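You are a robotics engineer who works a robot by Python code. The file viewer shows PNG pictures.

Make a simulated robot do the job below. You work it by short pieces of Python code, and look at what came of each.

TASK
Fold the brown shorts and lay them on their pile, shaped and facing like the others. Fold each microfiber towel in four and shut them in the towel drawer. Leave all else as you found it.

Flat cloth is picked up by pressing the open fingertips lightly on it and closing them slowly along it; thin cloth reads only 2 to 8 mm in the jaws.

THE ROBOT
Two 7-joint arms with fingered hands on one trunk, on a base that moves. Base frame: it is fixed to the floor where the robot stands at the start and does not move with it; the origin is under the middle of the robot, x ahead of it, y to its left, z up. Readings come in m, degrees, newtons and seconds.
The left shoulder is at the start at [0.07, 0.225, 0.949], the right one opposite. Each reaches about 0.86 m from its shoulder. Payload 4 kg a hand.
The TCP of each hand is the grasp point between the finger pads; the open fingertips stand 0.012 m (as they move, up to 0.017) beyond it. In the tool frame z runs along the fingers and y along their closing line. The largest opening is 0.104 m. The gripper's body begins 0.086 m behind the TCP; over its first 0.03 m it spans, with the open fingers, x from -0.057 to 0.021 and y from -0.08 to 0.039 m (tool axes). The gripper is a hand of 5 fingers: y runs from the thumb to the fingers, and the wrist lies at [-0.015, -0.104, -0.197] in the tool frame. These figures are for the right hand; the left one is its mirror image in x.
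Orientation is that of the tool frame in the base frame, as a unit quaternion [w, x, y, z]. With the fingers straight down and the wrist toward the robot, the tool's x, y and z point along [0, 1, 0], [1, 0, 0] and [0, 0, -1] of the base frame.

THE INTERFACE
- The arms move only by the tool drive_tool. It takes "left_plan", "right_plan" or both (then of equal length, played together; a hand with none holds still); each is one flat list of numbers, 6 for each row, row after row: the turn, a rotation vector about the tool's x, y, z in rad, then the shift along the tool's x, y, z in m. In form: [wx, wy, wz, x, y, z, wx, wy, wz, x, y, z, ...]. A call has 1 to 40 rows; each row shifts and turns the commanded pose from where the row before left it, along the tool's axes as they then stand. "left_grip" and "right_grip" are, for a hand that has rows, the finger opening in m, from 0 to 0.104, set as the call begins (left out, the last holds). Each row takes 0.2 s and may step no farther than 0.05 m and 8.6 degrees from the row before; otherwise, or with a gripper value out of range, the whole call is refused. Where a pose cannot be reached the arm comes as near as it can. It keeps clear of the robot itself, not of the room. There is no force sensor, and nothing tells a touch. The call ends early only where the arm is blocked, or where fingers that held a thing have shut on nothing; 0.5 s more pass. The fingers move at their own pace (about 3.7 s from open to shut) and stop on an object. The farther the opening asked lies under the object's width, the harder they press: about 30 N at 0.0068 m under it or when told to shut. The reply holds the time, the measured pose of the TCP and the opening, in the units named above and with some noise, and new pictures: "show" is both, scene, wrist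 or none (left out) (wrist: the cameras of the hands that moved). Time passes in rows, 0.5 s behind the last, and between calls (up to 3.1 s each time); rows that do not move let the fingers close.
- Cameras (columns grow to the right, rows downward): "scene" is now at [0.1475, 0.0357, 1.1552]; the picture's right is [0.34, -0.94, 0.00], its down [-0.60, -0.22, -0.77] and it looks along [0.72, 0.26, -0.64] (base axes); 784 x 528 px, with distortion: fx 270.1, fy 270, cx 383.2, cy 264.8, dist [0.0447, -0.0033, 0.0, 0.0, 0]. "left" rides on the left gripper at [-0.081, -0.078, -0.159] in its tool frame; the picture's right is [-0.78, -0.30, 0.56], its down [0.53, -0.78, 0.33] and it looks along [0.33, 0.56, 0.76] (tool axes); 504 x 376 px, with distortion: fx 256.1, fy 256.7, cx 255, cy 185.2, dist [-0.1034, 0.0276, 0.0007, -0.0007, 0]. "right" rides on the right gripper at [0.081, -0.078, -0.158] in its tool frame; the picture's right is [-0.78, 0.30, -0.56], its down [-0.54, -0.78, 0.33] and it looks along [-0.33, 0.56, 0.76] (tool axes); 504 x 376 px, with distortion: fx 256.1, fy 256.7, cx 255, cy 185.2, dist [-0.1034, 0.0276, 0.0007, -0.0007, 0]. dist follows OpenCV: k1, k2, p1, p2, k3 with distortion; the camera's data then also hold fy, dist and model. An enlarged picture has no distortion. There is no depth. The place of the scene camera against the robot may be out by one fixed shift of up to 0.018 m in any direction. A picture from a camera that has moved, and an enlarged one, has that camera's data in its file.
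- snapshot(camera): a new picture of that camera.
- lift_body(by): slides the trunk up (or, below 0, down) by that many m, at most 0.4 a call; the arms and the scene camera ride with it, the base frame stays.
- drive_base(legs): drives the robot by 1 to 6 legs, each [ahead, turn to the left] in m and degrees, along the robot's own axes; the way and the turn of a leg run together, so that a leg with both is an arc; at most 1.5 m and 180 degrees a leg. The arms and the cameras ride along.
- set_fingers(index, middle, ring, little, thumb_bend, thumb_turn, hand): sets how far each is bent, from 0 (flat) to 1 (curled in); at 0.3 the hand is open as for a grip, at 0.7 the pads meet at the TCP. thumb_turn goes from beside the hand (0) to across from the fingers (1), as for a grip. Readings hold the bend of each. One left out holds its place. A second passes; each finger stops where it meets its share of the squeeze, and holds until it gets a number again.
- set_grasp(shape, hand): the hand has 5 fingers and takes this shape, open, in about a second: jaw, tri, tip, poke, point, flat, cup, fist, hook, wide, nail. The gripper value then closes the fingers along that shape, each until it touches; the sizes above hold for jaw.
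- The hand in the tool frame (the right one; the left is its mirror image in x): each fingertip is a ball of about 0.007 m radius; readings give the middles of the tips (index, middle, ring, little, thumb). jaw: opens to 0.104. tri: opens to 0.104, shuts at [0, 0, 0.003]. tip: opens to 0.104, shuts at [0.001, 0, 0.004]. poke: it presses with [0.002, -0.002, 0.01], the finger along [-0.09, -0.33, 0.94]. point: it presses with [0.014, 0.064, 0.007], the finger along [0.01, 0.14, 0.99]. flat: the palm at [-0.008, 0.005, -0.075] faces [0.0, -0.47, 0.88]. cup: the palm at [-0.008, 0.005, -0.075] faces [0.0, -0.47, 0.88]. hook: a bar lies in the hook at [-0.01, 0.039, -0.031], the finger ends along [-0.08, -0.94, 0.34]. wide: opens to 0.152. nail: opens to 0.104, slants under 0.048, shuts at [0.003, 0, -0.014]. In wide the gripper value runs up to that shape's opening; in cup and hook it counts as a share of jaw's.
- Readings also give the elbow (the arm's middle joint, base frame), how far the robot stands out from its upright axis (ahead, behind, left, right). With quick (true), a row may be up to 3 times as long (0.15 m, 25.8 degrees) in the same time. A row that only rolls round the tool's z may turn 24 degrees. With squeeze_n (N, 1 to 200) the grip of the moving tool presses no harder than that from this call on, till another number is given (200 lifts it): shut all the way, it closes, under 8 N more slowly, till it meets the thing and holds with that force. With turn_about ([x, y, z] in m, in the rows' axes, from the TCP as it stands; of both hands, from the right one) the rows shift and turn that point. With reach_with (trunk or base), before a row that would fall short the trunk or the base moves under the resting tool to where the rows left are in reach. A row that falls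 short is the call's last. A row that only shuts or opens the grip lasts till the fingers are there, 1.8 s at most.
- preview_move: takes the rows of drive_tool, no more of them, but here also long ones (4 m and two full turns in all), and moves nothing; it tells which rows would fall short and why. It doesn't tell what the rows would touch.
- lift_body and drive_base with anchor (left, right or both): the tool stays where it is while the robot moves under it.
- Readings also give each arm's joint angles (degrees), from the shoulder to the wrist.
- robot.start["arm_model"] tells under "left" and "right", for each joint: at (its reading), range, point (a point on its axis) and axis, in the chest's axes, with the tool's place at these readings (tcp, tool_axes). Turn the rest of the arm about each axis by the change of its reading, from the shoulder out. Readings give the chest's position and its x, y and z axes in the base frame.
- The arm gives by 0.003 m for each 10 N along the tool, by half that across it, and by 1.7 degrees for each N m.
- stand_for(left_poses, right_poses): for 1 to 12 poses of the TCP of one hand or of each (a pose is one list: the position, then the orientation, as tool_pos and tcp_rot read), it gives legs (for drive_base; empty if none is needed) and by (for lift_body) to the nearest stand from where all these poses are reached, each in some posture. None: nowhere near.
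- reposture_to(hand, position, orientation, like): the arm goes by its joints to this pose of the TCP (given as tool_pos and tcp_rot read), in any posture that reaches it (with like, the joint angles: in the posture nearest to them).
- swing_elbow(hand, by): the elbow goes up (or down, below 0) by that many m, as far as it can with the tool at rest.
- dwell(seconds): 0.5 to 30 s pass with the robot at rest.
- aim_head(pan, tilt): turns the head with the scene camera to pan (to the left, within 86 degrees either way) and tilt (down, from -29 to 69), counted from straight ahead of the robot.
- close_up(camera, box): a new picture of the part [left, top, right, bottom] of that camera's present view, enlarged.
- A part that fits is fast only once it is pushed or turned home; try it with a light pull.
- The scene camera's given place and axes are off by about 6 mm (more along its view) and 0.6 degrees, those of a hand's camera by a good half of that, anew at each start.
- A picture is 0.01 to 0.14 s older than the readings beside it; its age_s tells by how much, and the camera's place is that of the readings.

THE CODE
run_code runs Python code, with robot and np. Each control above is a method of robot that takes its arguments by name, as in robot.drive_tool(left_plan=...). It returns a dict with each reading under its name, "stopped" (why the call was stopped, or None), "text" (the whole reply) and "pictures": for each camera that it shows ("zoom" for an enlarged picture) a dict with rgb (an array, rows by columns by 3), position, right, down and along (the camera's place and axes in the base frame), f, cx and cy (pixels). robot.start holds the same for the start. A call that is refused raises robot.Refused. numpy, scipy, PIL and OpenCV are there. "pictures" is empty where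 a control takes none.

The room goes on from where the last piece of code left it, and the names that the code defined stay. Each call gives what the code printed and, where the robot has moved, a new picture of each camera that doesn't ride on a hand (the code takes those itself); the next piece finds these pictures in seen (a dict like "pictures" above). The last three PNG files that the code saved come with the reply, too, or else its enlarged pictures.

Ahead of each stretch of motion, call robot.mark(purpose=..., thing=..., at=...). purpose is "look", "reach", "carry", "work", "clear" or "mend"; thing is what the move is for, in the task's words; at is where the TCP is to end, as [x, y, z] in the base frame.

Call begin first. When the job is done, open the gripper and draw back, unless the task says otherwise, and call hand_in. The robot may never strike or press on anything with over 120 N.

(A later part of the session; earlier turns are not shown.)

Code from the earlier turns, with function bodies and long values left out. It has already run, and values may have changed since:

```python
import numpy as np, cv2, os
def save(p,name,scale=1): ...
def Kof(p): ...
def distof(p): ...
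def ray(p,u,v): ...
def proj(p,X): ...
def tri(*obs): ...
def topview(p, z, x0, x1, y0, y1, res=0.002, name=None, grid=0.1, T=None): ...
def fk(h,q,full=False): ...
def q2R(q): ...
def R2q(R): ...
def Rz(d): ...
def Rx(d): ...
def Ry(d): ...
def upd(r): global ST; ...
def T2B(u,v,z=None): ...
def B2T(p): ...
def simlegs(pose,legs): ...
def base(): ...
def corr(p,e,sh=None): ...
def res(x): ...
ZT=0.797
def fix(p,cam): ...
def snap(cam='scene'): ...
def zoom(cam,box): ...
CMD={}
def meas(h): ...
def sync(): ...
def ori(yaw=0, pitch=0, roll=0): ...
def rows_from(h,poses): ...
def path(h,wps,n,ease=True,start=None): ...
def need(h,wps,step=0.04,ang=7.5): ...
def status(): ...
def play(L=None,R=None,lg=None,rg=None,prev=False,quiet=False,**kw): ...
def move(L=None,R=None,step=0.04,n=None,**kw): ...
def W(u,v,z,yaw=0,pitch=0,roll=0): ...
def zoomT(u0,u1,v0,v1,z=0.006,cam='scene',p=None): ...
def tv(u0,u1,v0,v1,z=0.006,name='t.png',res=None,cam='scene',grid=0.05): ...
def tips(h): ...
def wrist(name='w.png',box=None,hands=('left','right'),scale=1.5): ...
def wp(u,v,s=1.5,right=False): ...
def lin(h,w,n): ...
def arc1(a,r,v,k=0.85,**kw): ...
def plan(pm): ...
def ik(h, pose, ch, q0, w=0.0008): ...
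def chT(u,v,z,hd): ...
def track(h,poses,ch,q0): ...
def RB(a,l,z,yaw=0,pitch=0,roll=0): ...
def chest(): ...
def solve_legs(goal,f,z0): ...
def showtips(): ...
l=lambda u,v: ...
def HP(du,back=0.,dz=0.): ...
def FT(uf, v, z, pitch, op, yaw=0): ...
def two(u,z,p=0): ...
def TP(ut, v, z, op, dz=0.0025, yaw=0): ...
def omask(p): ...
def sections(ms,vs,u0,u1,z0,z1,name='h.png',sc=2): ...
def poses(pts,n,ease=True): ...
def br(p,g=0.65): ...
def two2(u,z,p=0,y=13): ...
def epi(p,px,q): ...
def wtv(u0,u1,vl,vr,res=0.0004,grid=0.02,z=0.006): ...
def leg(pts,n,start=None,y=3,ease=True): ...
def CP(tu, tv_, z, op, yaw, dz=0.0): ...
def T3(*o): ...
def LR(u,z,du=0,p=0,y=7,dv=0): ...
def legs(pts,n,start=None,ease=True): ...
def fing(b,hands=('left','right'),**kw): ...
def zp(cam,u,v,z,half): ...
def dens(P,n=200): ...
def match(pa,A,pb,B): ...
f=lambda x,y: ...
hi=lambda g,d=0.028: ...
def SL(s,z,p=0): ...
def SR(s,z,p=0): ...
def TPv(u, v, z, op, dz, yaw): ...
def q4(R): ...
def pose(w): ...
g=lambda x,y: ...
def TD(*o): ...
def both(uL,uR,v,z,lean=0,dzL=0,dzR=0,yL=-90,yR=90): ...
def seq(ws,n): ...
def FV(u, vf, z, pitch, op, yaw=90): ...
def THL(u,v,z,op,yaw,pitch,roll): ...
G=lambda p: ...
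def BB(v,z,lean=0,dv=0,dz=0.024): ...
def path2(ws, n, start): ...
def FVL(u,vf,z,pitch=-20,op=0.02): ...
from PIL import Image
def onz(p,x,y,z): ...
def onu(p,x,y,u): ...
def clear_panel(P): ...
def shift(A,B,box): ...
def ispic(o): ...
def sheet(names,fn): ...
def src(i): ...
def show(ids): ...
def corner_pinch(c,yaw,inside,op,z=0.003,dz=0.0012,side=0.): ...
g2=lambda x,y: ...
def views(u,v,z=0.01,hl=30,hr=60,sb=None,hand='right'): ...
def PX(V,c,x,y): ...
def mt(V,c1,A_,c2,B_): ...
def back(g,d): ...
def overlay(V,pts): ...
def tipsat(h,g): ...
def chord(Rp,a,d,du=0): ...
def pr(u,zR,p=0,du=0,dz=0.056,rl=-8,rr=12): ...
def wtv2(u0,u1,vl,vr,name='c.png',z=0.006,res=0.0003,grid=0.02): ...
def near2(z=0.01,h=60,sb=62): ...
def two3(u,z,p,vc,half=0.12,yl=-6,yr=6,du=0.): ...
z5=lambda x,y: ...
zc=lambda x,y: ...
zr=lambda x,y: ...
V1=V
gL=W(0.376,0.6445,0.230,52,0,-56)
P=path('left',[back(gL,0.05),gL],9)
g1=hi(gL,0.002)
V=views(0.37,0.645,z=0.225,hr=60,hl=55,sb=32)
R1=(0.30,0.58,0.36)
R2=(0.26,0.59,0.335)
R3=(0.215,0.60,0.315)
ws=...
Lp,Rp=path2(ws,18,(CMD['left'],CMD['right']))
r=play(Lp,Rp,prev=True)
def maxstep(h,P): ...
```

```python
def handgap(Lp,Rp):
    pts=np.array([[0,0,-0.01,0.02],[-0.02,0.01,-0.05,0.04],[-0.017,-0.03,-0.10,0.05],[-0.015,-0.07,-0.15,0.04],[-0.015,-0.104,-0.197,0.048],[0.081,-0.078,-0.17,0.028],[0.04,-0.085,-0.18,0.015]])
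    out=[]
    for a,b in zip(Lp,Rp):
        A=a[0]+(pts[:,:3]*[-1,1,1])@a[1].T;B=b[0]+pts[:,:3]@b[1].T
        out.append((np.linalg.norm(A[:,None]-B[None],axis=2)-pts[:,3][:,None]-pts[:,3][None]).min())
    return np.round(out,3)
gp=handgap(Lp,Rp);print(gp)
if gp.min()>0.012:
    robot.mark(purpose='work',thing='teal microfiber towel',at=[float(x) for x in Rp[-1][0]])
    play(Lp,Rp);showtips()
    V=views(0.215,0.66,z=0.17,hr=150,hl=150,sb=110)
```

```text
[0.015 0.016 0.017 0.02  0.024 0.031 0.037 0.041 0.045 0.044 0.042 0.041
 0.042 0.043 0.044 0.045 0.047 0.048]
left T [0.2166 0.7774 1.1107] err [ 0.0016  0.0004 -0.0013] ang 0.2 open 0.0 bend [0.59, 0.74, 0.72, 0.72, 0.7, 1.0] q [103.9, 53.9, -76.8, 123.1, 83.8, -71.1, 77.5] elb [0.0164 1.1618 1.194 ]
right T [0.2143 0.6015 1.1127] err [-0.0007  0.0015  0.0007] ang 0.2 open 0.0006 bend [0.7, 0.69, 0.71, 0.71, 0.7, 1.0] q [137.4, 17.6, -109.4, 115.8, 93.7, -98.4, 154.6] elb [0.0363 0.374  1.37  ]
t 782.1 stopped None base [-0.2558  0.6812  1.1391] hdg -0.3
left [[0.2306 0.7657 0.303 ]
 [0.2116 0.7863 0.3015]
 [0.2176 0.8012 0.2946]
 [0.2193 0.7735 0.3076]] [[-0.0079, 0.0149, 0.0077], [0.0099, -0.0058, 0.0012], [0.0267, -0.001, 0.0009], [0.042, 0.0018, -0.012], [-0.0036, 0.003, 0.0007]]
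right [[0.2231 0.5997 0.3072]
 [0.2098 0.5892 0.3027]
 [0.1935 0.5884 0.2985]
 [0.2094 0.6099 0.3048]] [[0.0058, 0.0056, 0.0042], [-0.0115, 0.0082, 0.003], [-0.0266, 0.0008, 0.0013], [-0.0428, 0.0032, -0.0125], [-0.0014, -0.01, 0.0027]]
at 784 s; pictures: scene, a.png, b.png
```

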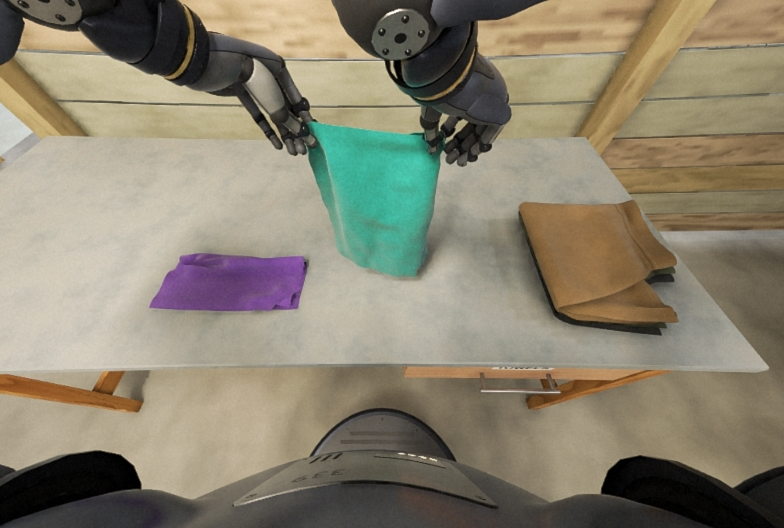

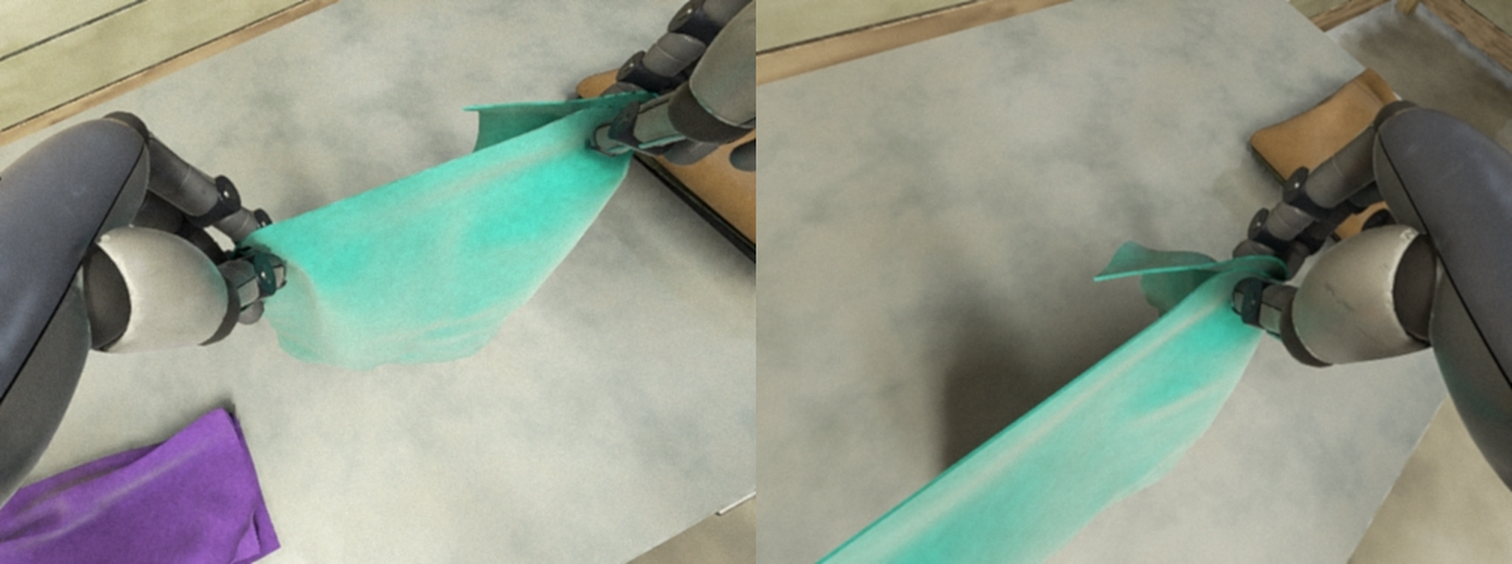

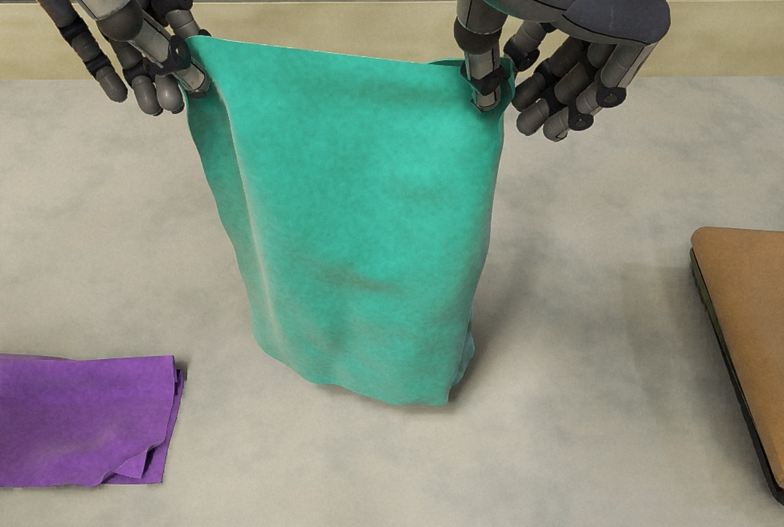

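```python
V=views(0.245,0.60,z=0.08,hr=55,hl=55,sb=40)
print([B2T(V[c]['position']).round(3) for c in V])
```

```text
[array([0.138, 0.778, 1.289]), array([0.192, 0.693, 1.283]), array([-0.129,  0.675,  1.313])]
at 784 s; pictures: a.png, b.png
```

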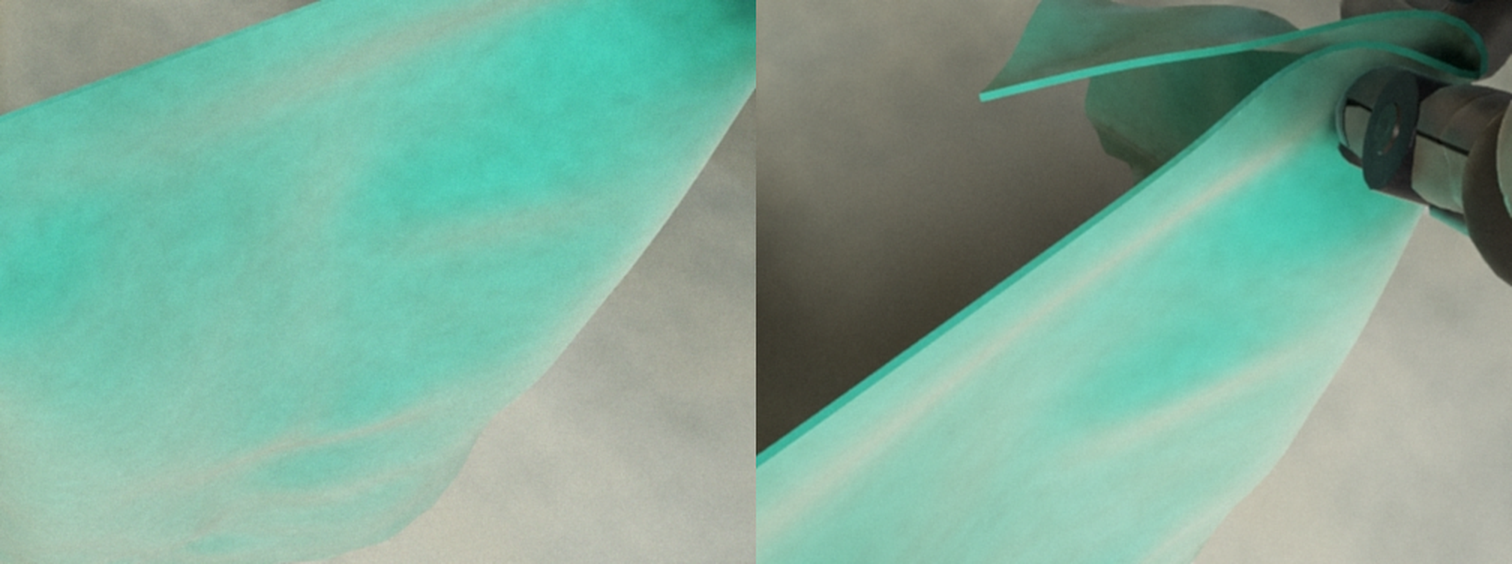

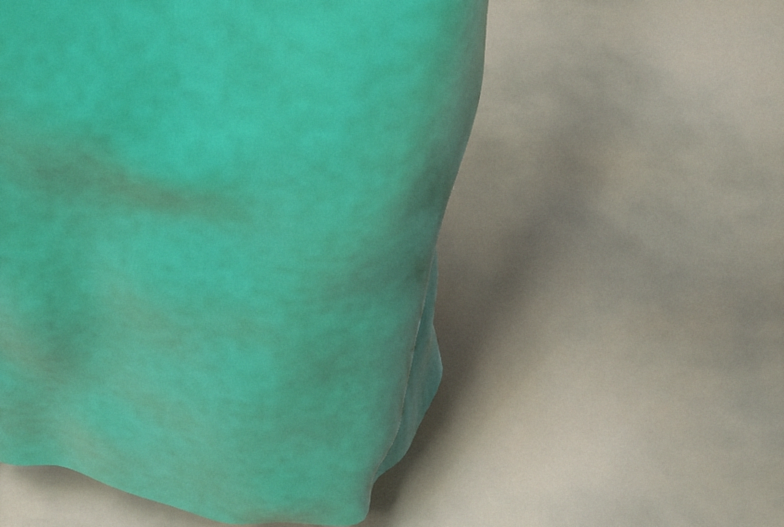

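```python
for z in (0.02,0.04):
    print(z,'S',[onz(V['scene'],*q,ZT+z)[:2].round(3).tolist() for q in [(10,465),(200,518),(365,520),(385,475),(441,375)]])
    print(z,'R',[onz(V['right'],*PX(V,'R',*q)[1:],ZT+z)[:2].round(3).tolist() for q in [(1135,170),(1100,145),(1087,100)]])
    print(z,'L',[onz(V['left'],*PX(V,'L',*q)[1:],ZT+z)[:2].round(3).tolist() for q in [(300,562),(390,540),(460,470)]])
print('tip',[onz(V['right'],*PX(V,'R',980,97)[1:],ZT+z).round(3) for z in (0.28,0.30)])
```

```text
0.02 S [[0.209, 0.726], [0.189, 0.663], [0.188, 0.608], [0.206, 0.6], [0.248, 0.578]]
0.02 R [[0.286, 0.567], [0.302, 0.571], [0.319, 0.565]]
0.02 L [[0.18, 0.657], [0.174, 0.626], [0.184, 0.59]]
0.04 S [[0.196, 0.724], [0.176, 0.663], [0.175, 0.611], [0.192, 0.603], [0.233, 0.582]]
0.04 R [[0.282, 0.573], [0.297, 0.577], [0.313, 0.57]]
0.04 L [[0.178, 0.662], [0.172, 0.632], [0.182, 0.598]]
tip [array([0.259, 0.649, 1.077]), array([0.252, 0.654, 1.097])]
at 784 s; pictures: none, as the robot has not moved
```

```python
an=np.radians(12);eT=np.array([np.cos(an),np.sin(an)]);nT=np.array([-np.sin(an),np.cos(an)]);oR=np.array([0.455,0.655])
def tl(s,z,pl=0,rr=20,rl=-25,yr=-62,dz=0.):
    q=oR-eT*s;l=q+nT*0.177
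    return (W(l[0],l[1],z+dz,2,pl,rl),W(q[0],q[1],z,yr,4,rr))
A_=path2([tl(0.11,0.328,3,dz=-0.008),tl(-0.005,0.312,6,dz=-0.012)],11,(CMD['left'],CMD['right']))
B_=path2([tl(0.008,0.282,6,dz=-0.012),tl(0.05,0.243,8,dz=-0.01),tl(0.12,0.178,10,22,dz=-0.008),tl(0.185,0.115,14,25,-22,dz=-0.005)],16,(A_[0][-1],A_[1][-1]))
C_=path2([tl(0.24,0.065,18,28,-18),tl(0.275,0.038,24,30,-14,dz=-0.004)],8,(B_[0][-1],B_[1][-1]))
Lp,Rp=A_[0]+B_[0],A_[1]+B_[1]
print(handgap(Lp+C_[0],Rp+C_[1]).min())
r=play(Lp+C_[0],Rp+C_[1],prev=True)
if 'every row is in reach' in r['text'] and handgap(Lp+C_[0],Rp+C_[1]).min()>0.01:
    robot.mark(purpose='work',thing='teal microfiber towel',at=[float(x) for x in C_[1][-1][0]])
    play(Lp,Rp)
    V=views(0.36,0.66,z=0.02,hr=150,hl=150,sb=75)
```

```text
0.013
right hand would fall short: row 34 (row 34: joint 6, 7 at its end (1 is at the shoulder); short by 0.012 m and 1.0 degrees; another posture of the arm reaches the last pose; with reach_with the robot looks for a place from which the rows are in reach)
left fingertips at the last pose, as now bent (base frame): [[0.715, 0.733, 0.832], [0.693, 0.748, 0.825], [0.696, 0.765, 0.823], [0.692, 0.783, 0.832], [0.702, 0.736, 0.831]]
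right fingertips at the last pose, as now bent (base frame): [[0.767, 0.574, 0.835], [0.757, 0.562, 0.827], [0.741, 0.559, 0.821], [0.725, 0.546, 0.824], [0.752, 0.582, 0.831]]
at 784 s; pictures: scene
```

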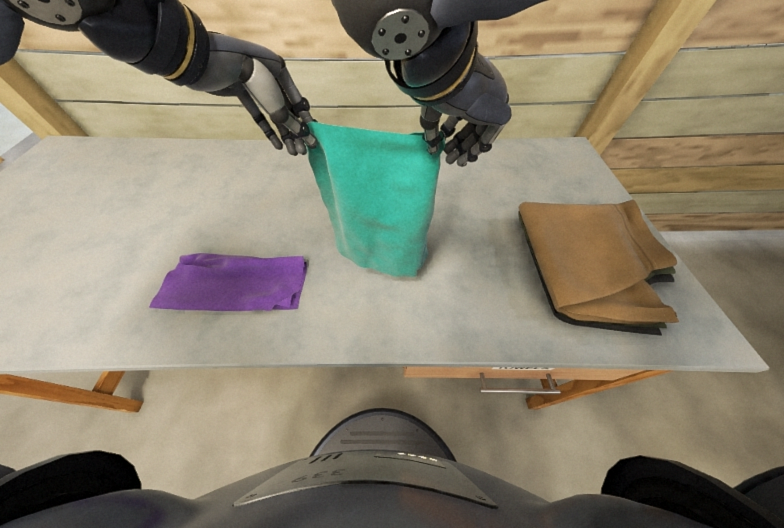

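```python
oR=np.array([0.468,0.655])
def tl(s,z,pl=0,rr=20,rl=-25,yr=-62,dz=0.):
    q=oR-eT*s;l=q+nT*0.177
    return (W(l[0],l[1],z+dz,-3,pl,rl),W(q[0],q[1],z,yr,2,rr))
A_=path2([tl(0.12,0.328,3,dz=-0.008),tl(-0.005,0.312,6,dz=-0.012)],11,(CMD['left'],CMD['right']))
B_=path2([tl(0.008,0.282,6,dz=-0.012),tl(0.05,0.243,8,dz=-0.01),tl(0.12,0.178,10,20,dz=-0.008),tl(0.185,0.115,13,20,-24,-59,dz=-0.005)],16,(A_[0][-1],A_[1][-1]))
C_=path2([tl(0.24,0.065,17,20,-22,-56),tl(0.275,0.038,22,20,-20,-54,dz=-0.004)],8,(B_[0][-1],B_[1][-1]))
Lp,Rp=A_[0]+B_[0],A_[1]+B_[1]
gp=handgap(Lp+C_[0],Rp+C_[1]).min();print(gp)
r=play(Lp+C_[0],Rp+C_[1],prev=True)
if 'every row is in reach' in r['text'] and gp>0.01:
    robot.mark(purpose='work',thing='teal microfiber towel',at=[float(x) for x in C_[1][-1][0]])
    play(Lp,Rp)
    V=views(0.36,0.66,z=0.02,hr=150,hl=150,sb=75)
```

```text
0.041
every row is in reach
left fingertips at the last pose, as now bent (base frame): [[0.728, 0.733, 0.832], [0.707, 0.75, 0.824], [0.712, 0.766, 0.82], [0.71, 0.785, 0.828], [0.714, 0.737, 0.832]]
right fingertips at the last pose, as now bent (base frame): [[0.779, 0.577, 0.834], [0.77, 0.563, 0.829], [0.753, 0.557, 0.825], [0.741, 0.543, 0.832], [0.763, 0.583, 0.832]]
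left T [0.252  0.7892 0.906 ] err [ 0.0018 -0.0004 -0.001 ] ang 0.2 open 0.0 bend [0.59, 0.74, 0.72, 0.72, 0.7, 1.0] q [69.8, 58.1, -85.3, 128.4, 27.5, -51.6, 91.2] elb [-0.0057  1.1761  1.075 ]
right T [0.2865 0.618  0.9123] err [-0.0005  0.0014  0.0003] ang 0.3 open 0.0006 bend [0.7, 0.69, 0.71, 0.71, 0.7, 1.0] q [100.2, 17.1, -110.2, 108.0, 59.4, -96.6, 157.6] elb [0.1317 0.3774 1.19  ]
t 790.2 stopped None base [-0.2557  0.681   1.1393] hdg -0.3
at 790 s; pictures: scene, a.png, b.png
```

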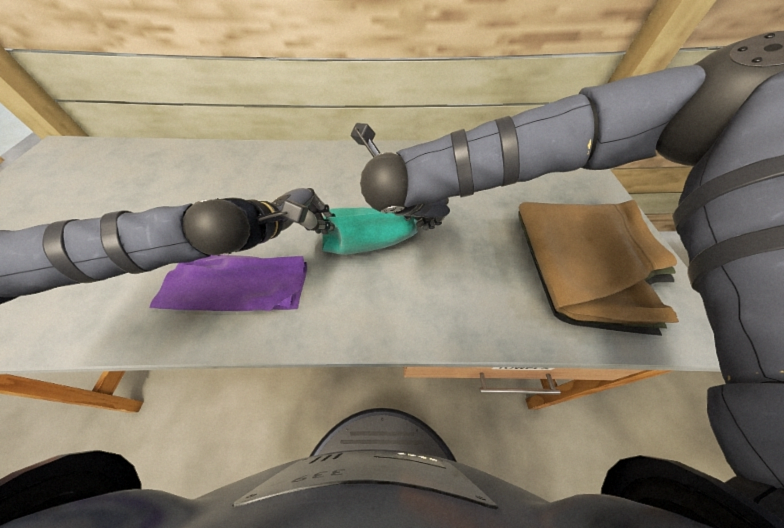

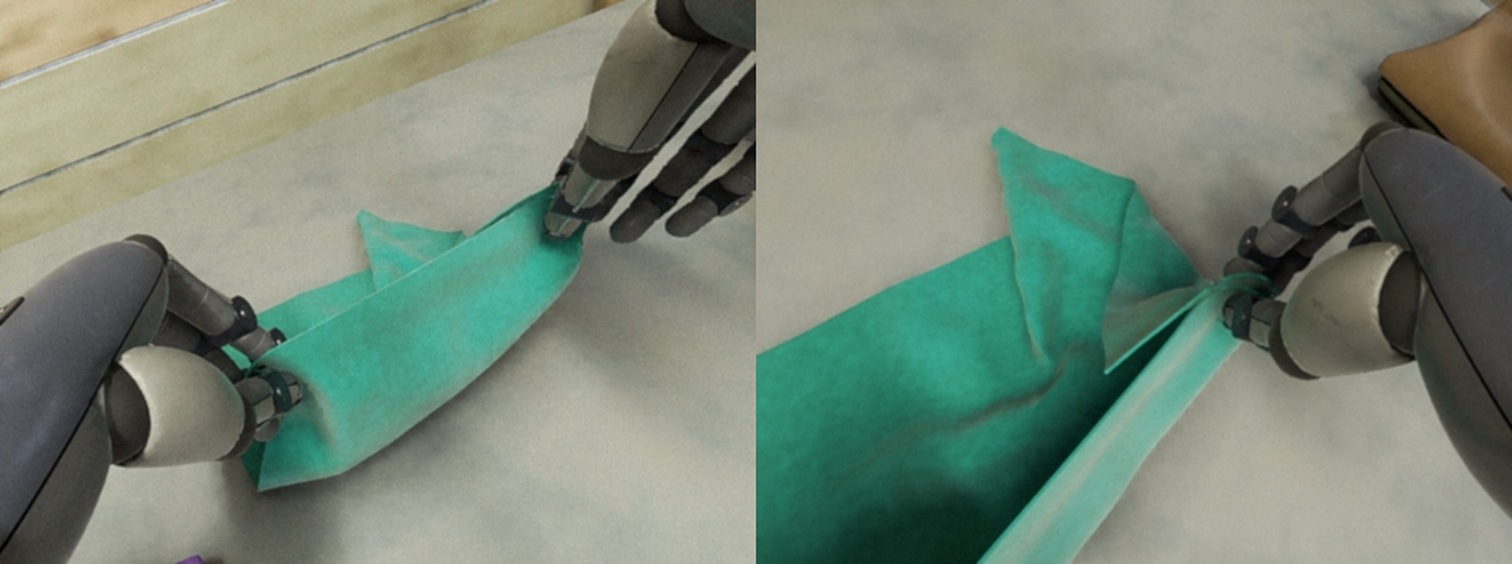

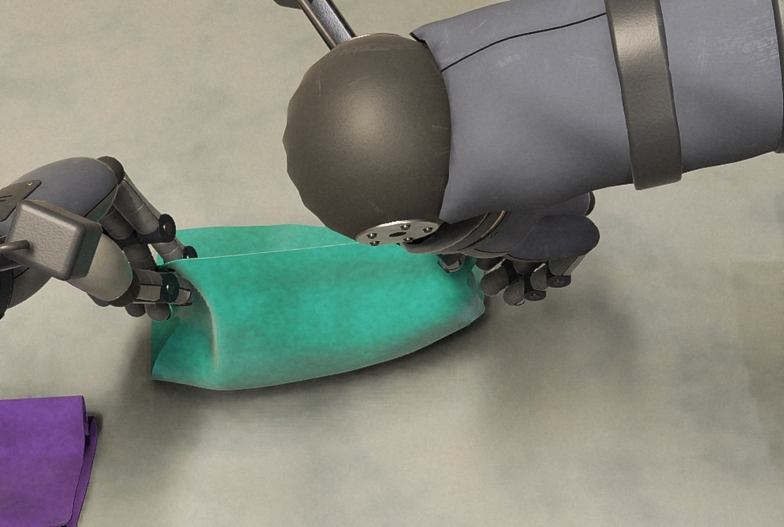

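```python
ws=[(W(0.185,0.780,0.068,-15,8,-22),W(0.21,0.606,0.068,-42,4,16)),(W(0.120,0.772,0.042,-30,2,-18),W(0.138,0.596,0.036,-25,4,10))]
Lp,Rp=path2(ws,13,(CMD['left'],CMD['right']))
gp=handgap(Lp,Rp).min();print(gp,maxstep('right',Rp))
r=play(Lp,Rp,prev=True)
if 'every row is in reach' in r['text'] and gp>0.01:
    play(Lp,Rp)
    V=views(0.26,0.68,z=0.01,hr=170,hl=170,sb=75)
    Z=tv(0.06,0.48,0.50,0.88,z=0.005,grid=0.02)
```

```text
0.052 (np.float64(4.2), np.float64(0.019))
every row is in reach
left fingertips at the last pose, as now bent (base frame): [[0.68, 0.721, 0.834], [0.668, 0.747, 0.834], [0.678, 0.76, 0.829], [0.688, 0.776, 0.837], [0.671, 0.731, 0.839]]
right fingertips at the last pose, as now bent (base frame): [[0.717, 0.57, 0.831], [0.716, 0.553, 0.829], [0.704, 0.539, 0.828], [0.7, 0.522, 0.838], [0.701, 0.568, 0.83]]
left T [0.1222 0.7716 0.8383] err [ 0.0022 -0.0004 -0.0007] ang 0.3 open 0.0 bend [0.59, 0.74, 0.72, 0.72, 0.7, 1.0] q [72.9, 61.1, -99.2, 136.2, 40.3, -43.3, 67.3] elb [-0.0176  1.1849  1.081 ]
right T [0.1373 0.597  0.8336] err [-0.0007  0.001   0.0006] ang 0.2 open 0.0006 bend [0.7, 0.69, 0.71, 0.71, 0.7, 1.0] q [95.2, 22.3, -123.5, 137.3, 38.4, -95.2, 151.5] elb [0.1252 0.346  1.153 ]
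t 793.6 stopped None base [-0.2558  0.6815  1.1357] hdg -0.3
at 794 s; pictures: scene, a.png, b.png, t.png
```

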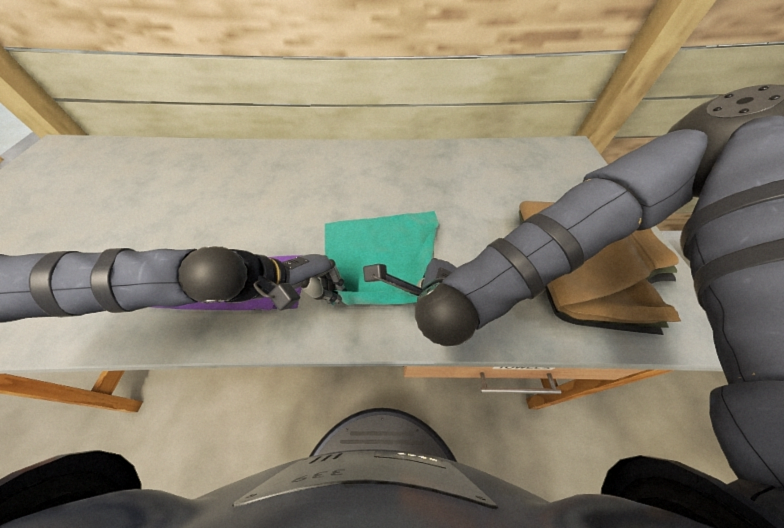

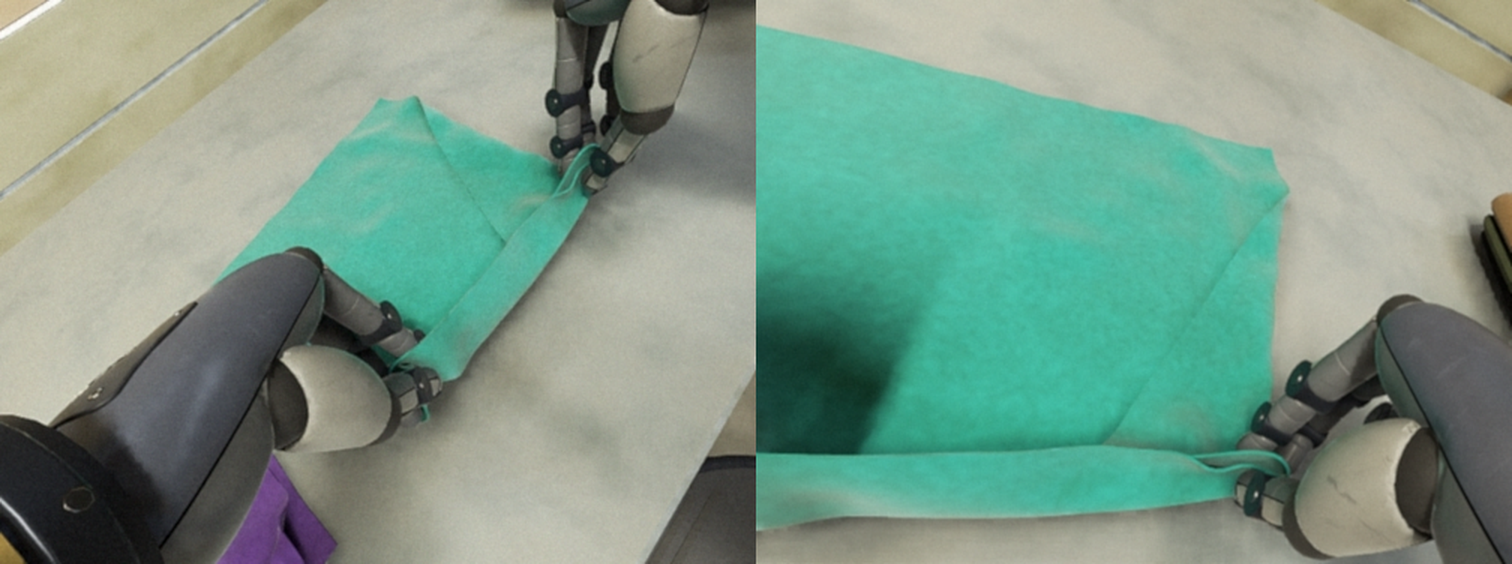

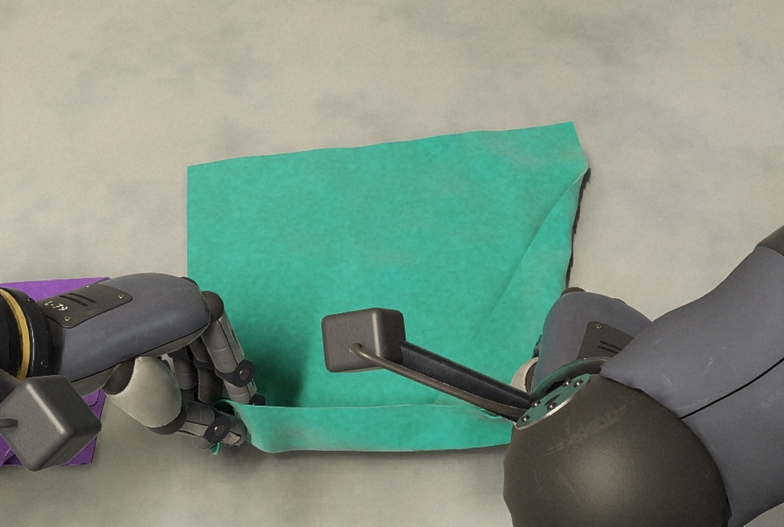

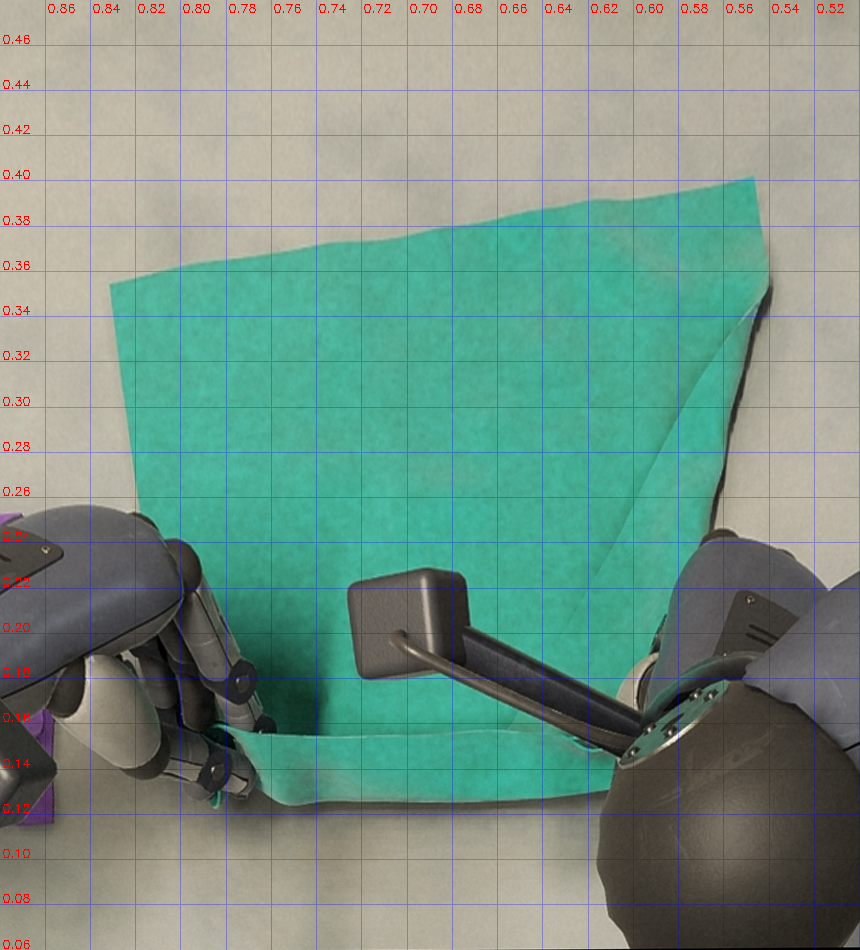

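```python
r=upd(robot.drive_base(legs=[[-0.095,0]],anchor='both'));print(r['stopped']);status();sync()
ws=[(W(0.100,0.769,0.031,-22,18,-14),W(0.120,0.590,0.031,-35,14,14)),(W(0.083,0.766,0.026,-15,30,-10),W(0.108,0.586,0.029,-45,18,18))]
Lp,Rp=path2(ws,8,(CMD['left'],CMD['right']))
gp=handgap(Lp,Rp).min();print(gp,maxstep('right',Rp),maxstep('left',Lp))
r=play(Lp,Rp,prev=True)
```

```text
None
left T [0.1226 0.772  0.8383] err [ 0.0026  0.     -0.0007] ang 0.4 open 0.0 bend [0.59, 0.74, 0.72, 0.72, 0.7, 1.0] q [79.7, 53.5, -101.1, 117.8, 57.4, -35.7, 53.5] elb [-0.0727  1.1605  1.097 ]
right T [0.1385 0.5976 0.8337] err [0.0005 0.0016 0.0007] ang 0.3 open 0.0006 bend [0.7, 0.69, 0.71, 0.71, 0.7, 1.0] q [97.7, 25.3, -122.7, 121.7, 40.2, -80.9, 138.3] elb [0.025  0.3311 1.169 ]
t 796.5 stopped None base [-0.35    0.6811  1.1389] hdg 0.3
0.046 (np.float64(4.5), np.float64(0.006)) (np.float64(6.2), np.float64(0.008))
every row is in reach
left fingertips at the last pose, as now bent (base frame): [[0.647, 0.714, 0.826], [0.628, 0.735, 0.817], [0.637, 0.751, 0.818], [0.637, 0.768, 0.828], [0.634, 0.721, 0.825]]
right fingertips at the last pose, as now bent (base frame): [[0.691, 0.553, 0.826], [0.686, 0.536, 0.823], [0.671, 0.528, 0.817], [0.659, 0.513, 0.825], [0.676, 0.555, 0.82]]
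at 796 s; pictures: scene
```

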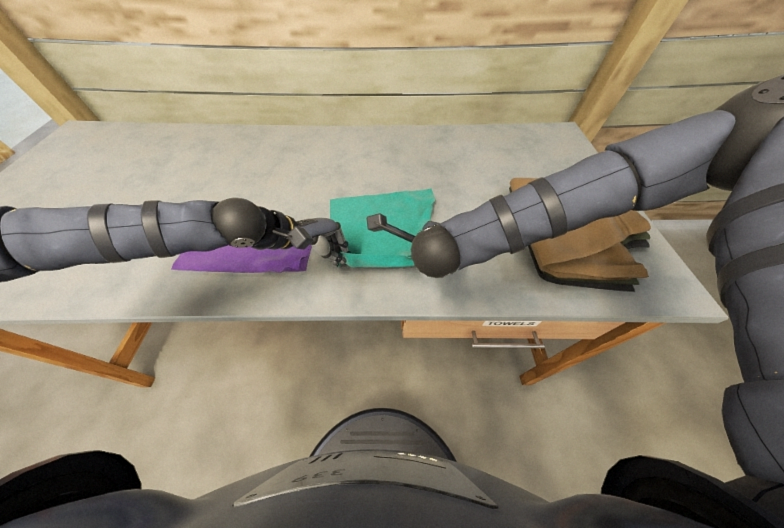

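```python
play(Lp,Rp,quiet=True)
V=views(0.13,0.68,z=0.01,hr=170,hl=170,sb=55)
Image.open('b.png').save('c.png')
a=W(0.078,0.766,0.035,-15,30,-10);b=W(0.106,0.582,0.034,-45,16,16)
play(lin('left',a,7),lin('right',b,7),lg=0.042,rg=0.042);showtips()
V=views(0.13,0.68,z=0.01,hr=170,hl=170,sb=55)
```

```text
left T [0.0777 0.7663 0.8316] err [-0.0003  0.0003 -0.0004] ang 0.3 open 0.0422 bend [0.54, 0.54, 0.54, 0.54, 0.53, 1.0] q [43.1, 55.0, -88.0, 136.6, -21.9, -59.9, 91.9] elb [-0.1397  1.1651  0.989 ]
right T [0.1057 0.5824 0.8313] err [-0.0003  0.0004  0.0003] ang 0.1 open 0.0418 bend [0.54, 0.54, 0.54, 0.54, 0.55, 1.0] q [85.8, 18.2, -119.3, 124.5, 34.4, -112.0, 160.1] elb [0.0378 0.3707 1.105 ]
t 800.3 stopped None base [-0.3498  0.6812  1.1385] hdg 0.3
left [[0.1015 0.7529 0.0392]
 [0.1068 0.7693 0.0363]
 [0.1108 0.7859 0.0373]
 [0.0548 0.7717 0.0107]] [[-0.0061, 0.0287, 0.0041], [0.0114, 0.028, 0.0041], [0.028, 0.0281, 0.0001], [0.0415, 0.0311, -0.0129], [-0.0002, -0.0288, 0.0031]]
right [[0.1297 0.5683 0.0337]
 [0.1192 0.5558 0.0291]
 [0.1075 0.5425 0.0271]
 [0.087  0.6022 0.0167]] [[0.0064, 0.0277, 0.0031], [-0.0106, 0.0277, 0.0033], [-0.0282, 0.0283, 0.0005], [-0.0421, 0.0303, -0.0119], [0.0001, -0.0291, 0.0028]]
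at 800 s; pictures: scene, c.png, a.png, b.png
```

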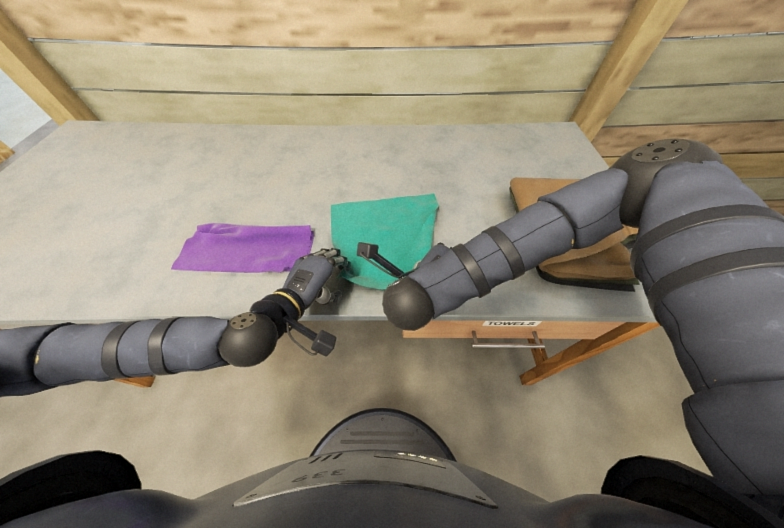

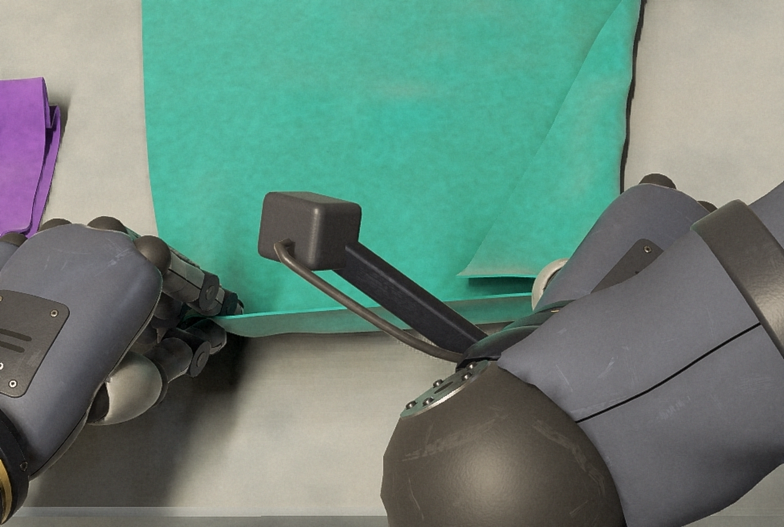

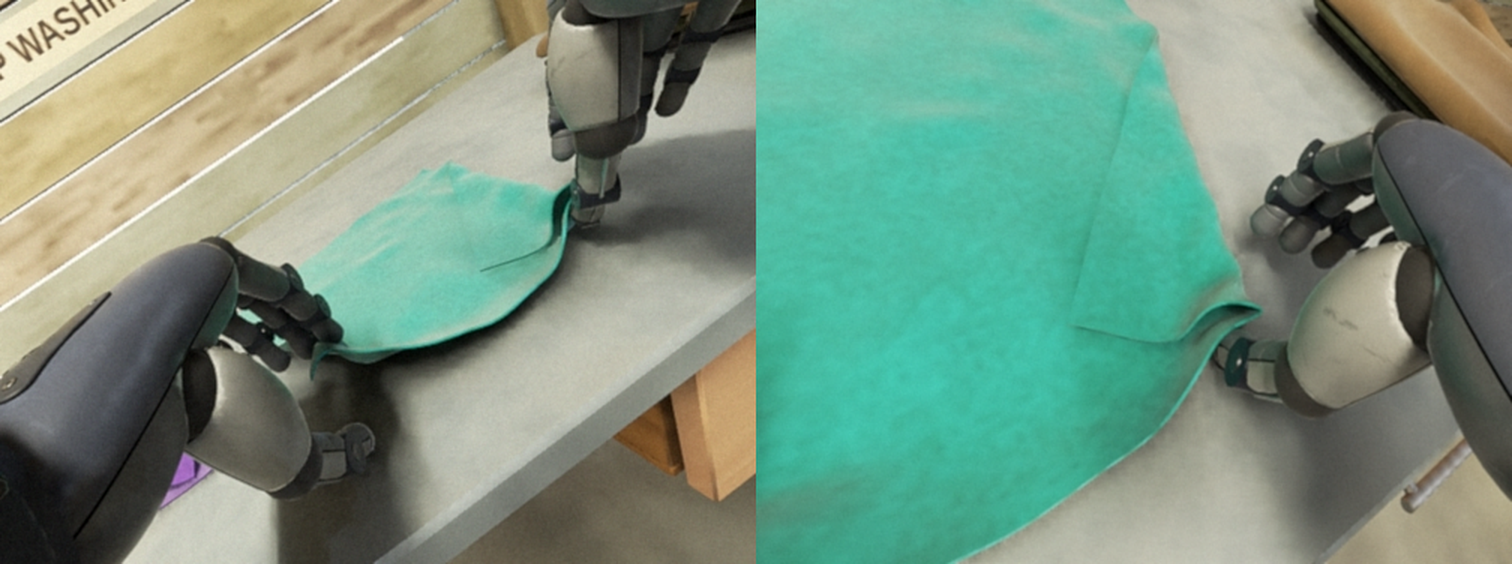

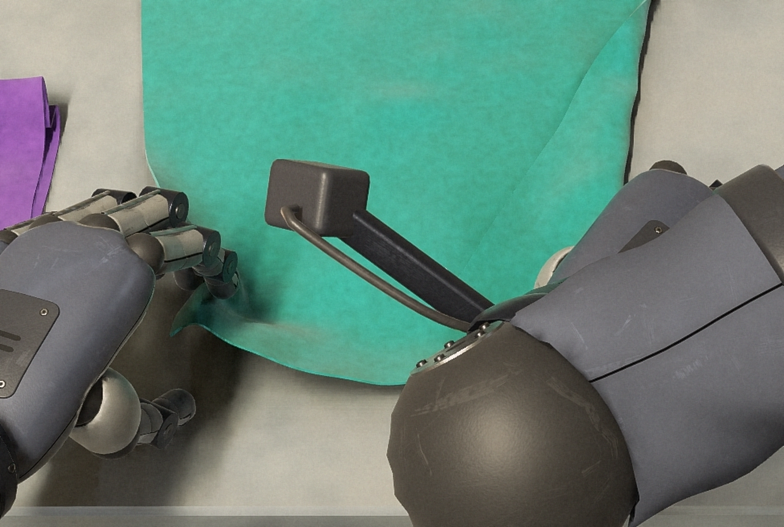

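```python
V=views(0.10,0.775,z=0.025,hr=70,hl=45,sb=20)
Rr=zp('right',0.115,0.62,0.015,70);Image.fromarray(Rr['rgb']).resize((1008,752),Image.LANCZOS).save('c.png')
```

```text
at 800 s; pictures: a.png, b.png, c.png
```

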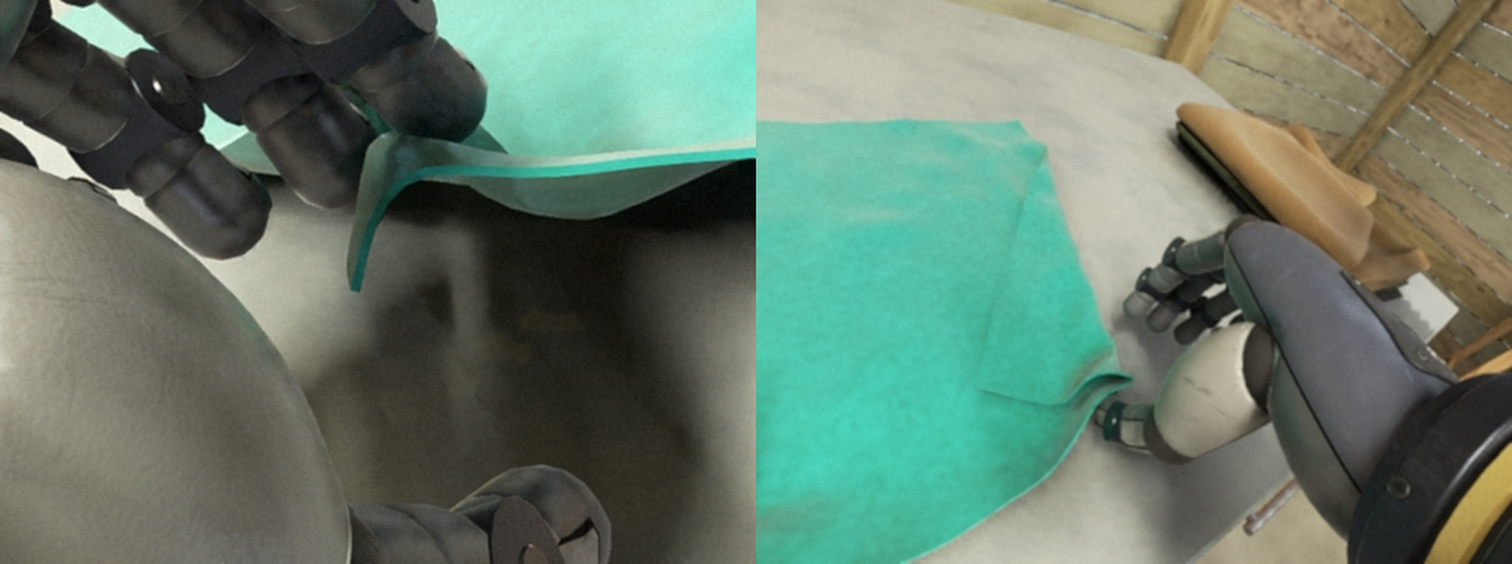

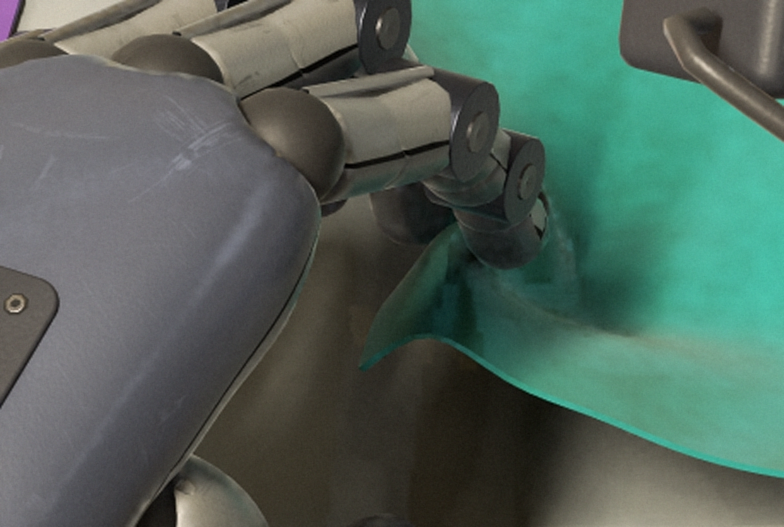

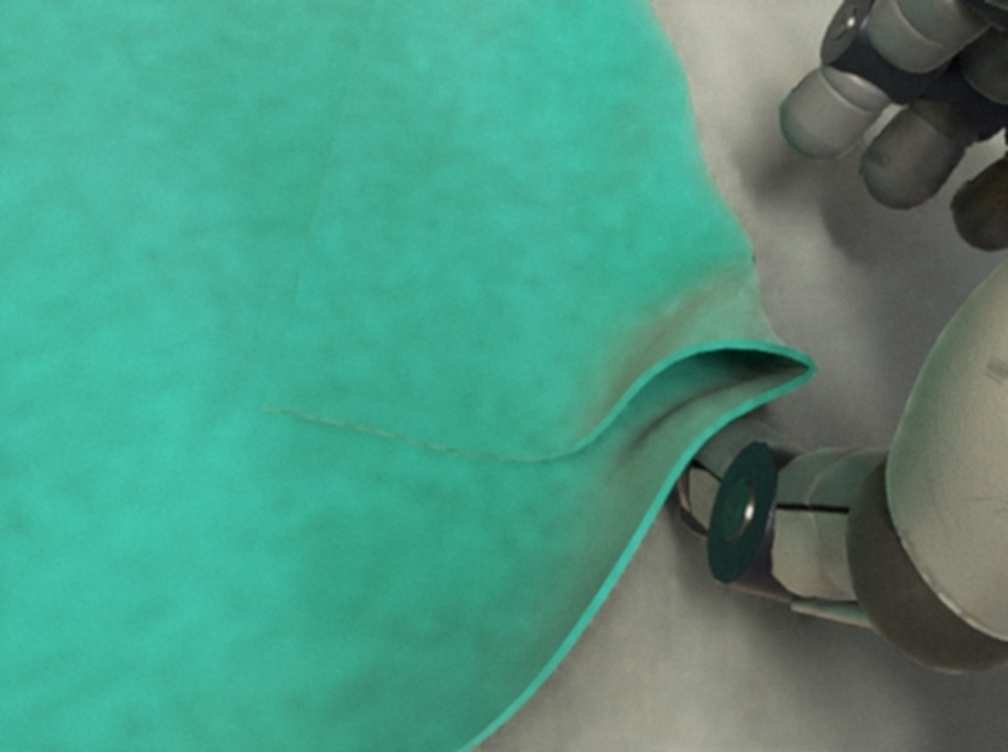

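```python
robot.mark(purpose='clear',thing='teal microfiber towel',at=[float(x) for x in CMD['left'][0]])
r=upd(robot.set_fingers(index=0.36,hand='left'));print(r['left_bend'],r['stopped'])
V=views(0.10,0.775,z=0.025,hr=150,hl=70,sb=30)
```

```text
[0.36, 0.54, 0.54, 0.54, 0.53, 1.0] None
at 801 s; pictures: scene, a.png, b.png
```

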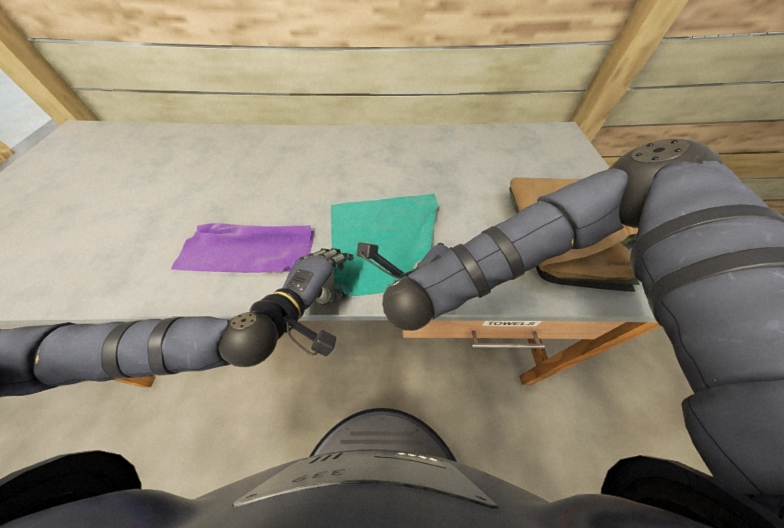

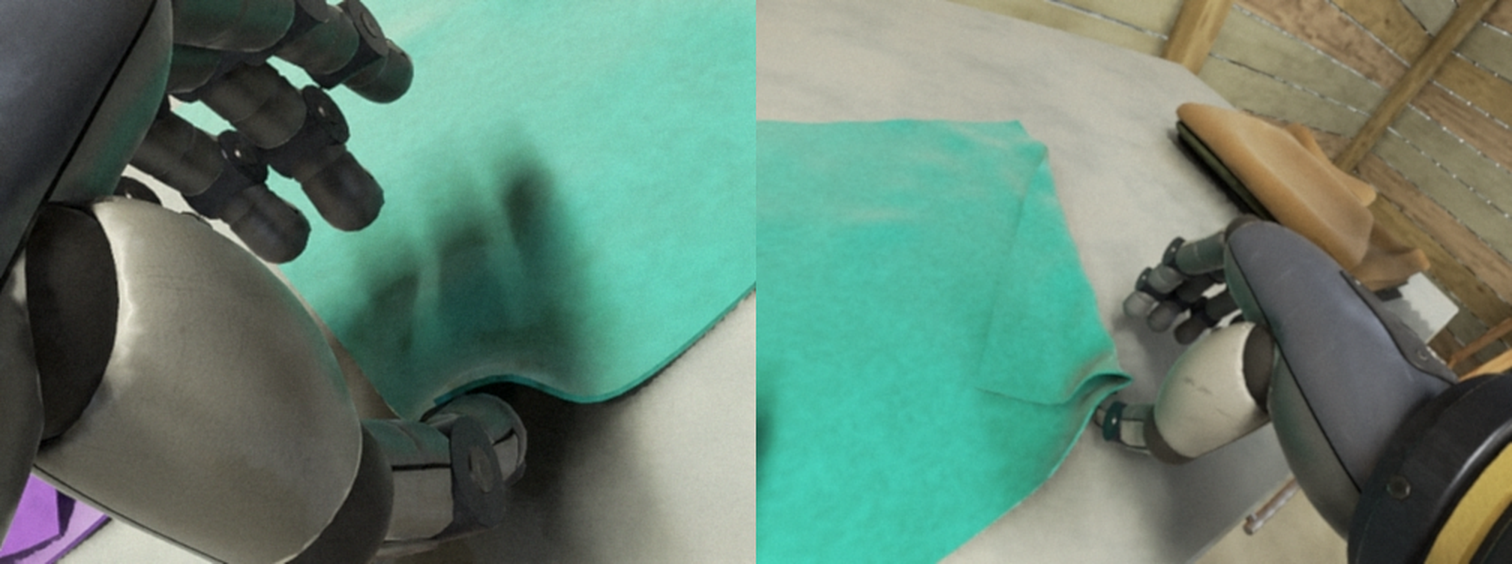

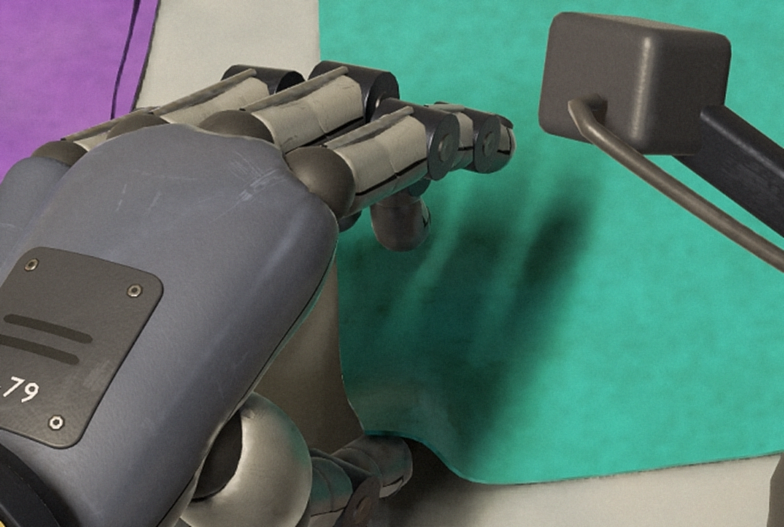

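```python
import inspect
status()
views(0.15,0.66,0.0)
```

```text
left T [0.0778 0.7664 0.8315] err [-0.0002  0.0004 -0.0005] ang 0.3 open 0.0657 bend [0.36, 0.54, 0.54, 0.54, 0.53, 1.0] q [43.1, 55.0, -88.0, 136.6, -21.9, -60.0, 91.9] elb [-0.1397  1.1651  0.989 ]
right T [0.1056 0.5825 0.8311] err [-0.0004  0.0005  0.0001] ang 0.1 open 0.0418 bend [0.54, 0.54, 0.54, 0.54, 0.55, 1.0] q [85.8, 18.2, -119.4, 124.5, 34.4, -112.0, 160.2] elb [0.0378 0.3707 1.105 ]
t 801.3 stopped None base [-0.3497  0.6811  1.1385] hdg 0.3
at 801 s; pictures: a.png, b.png
```

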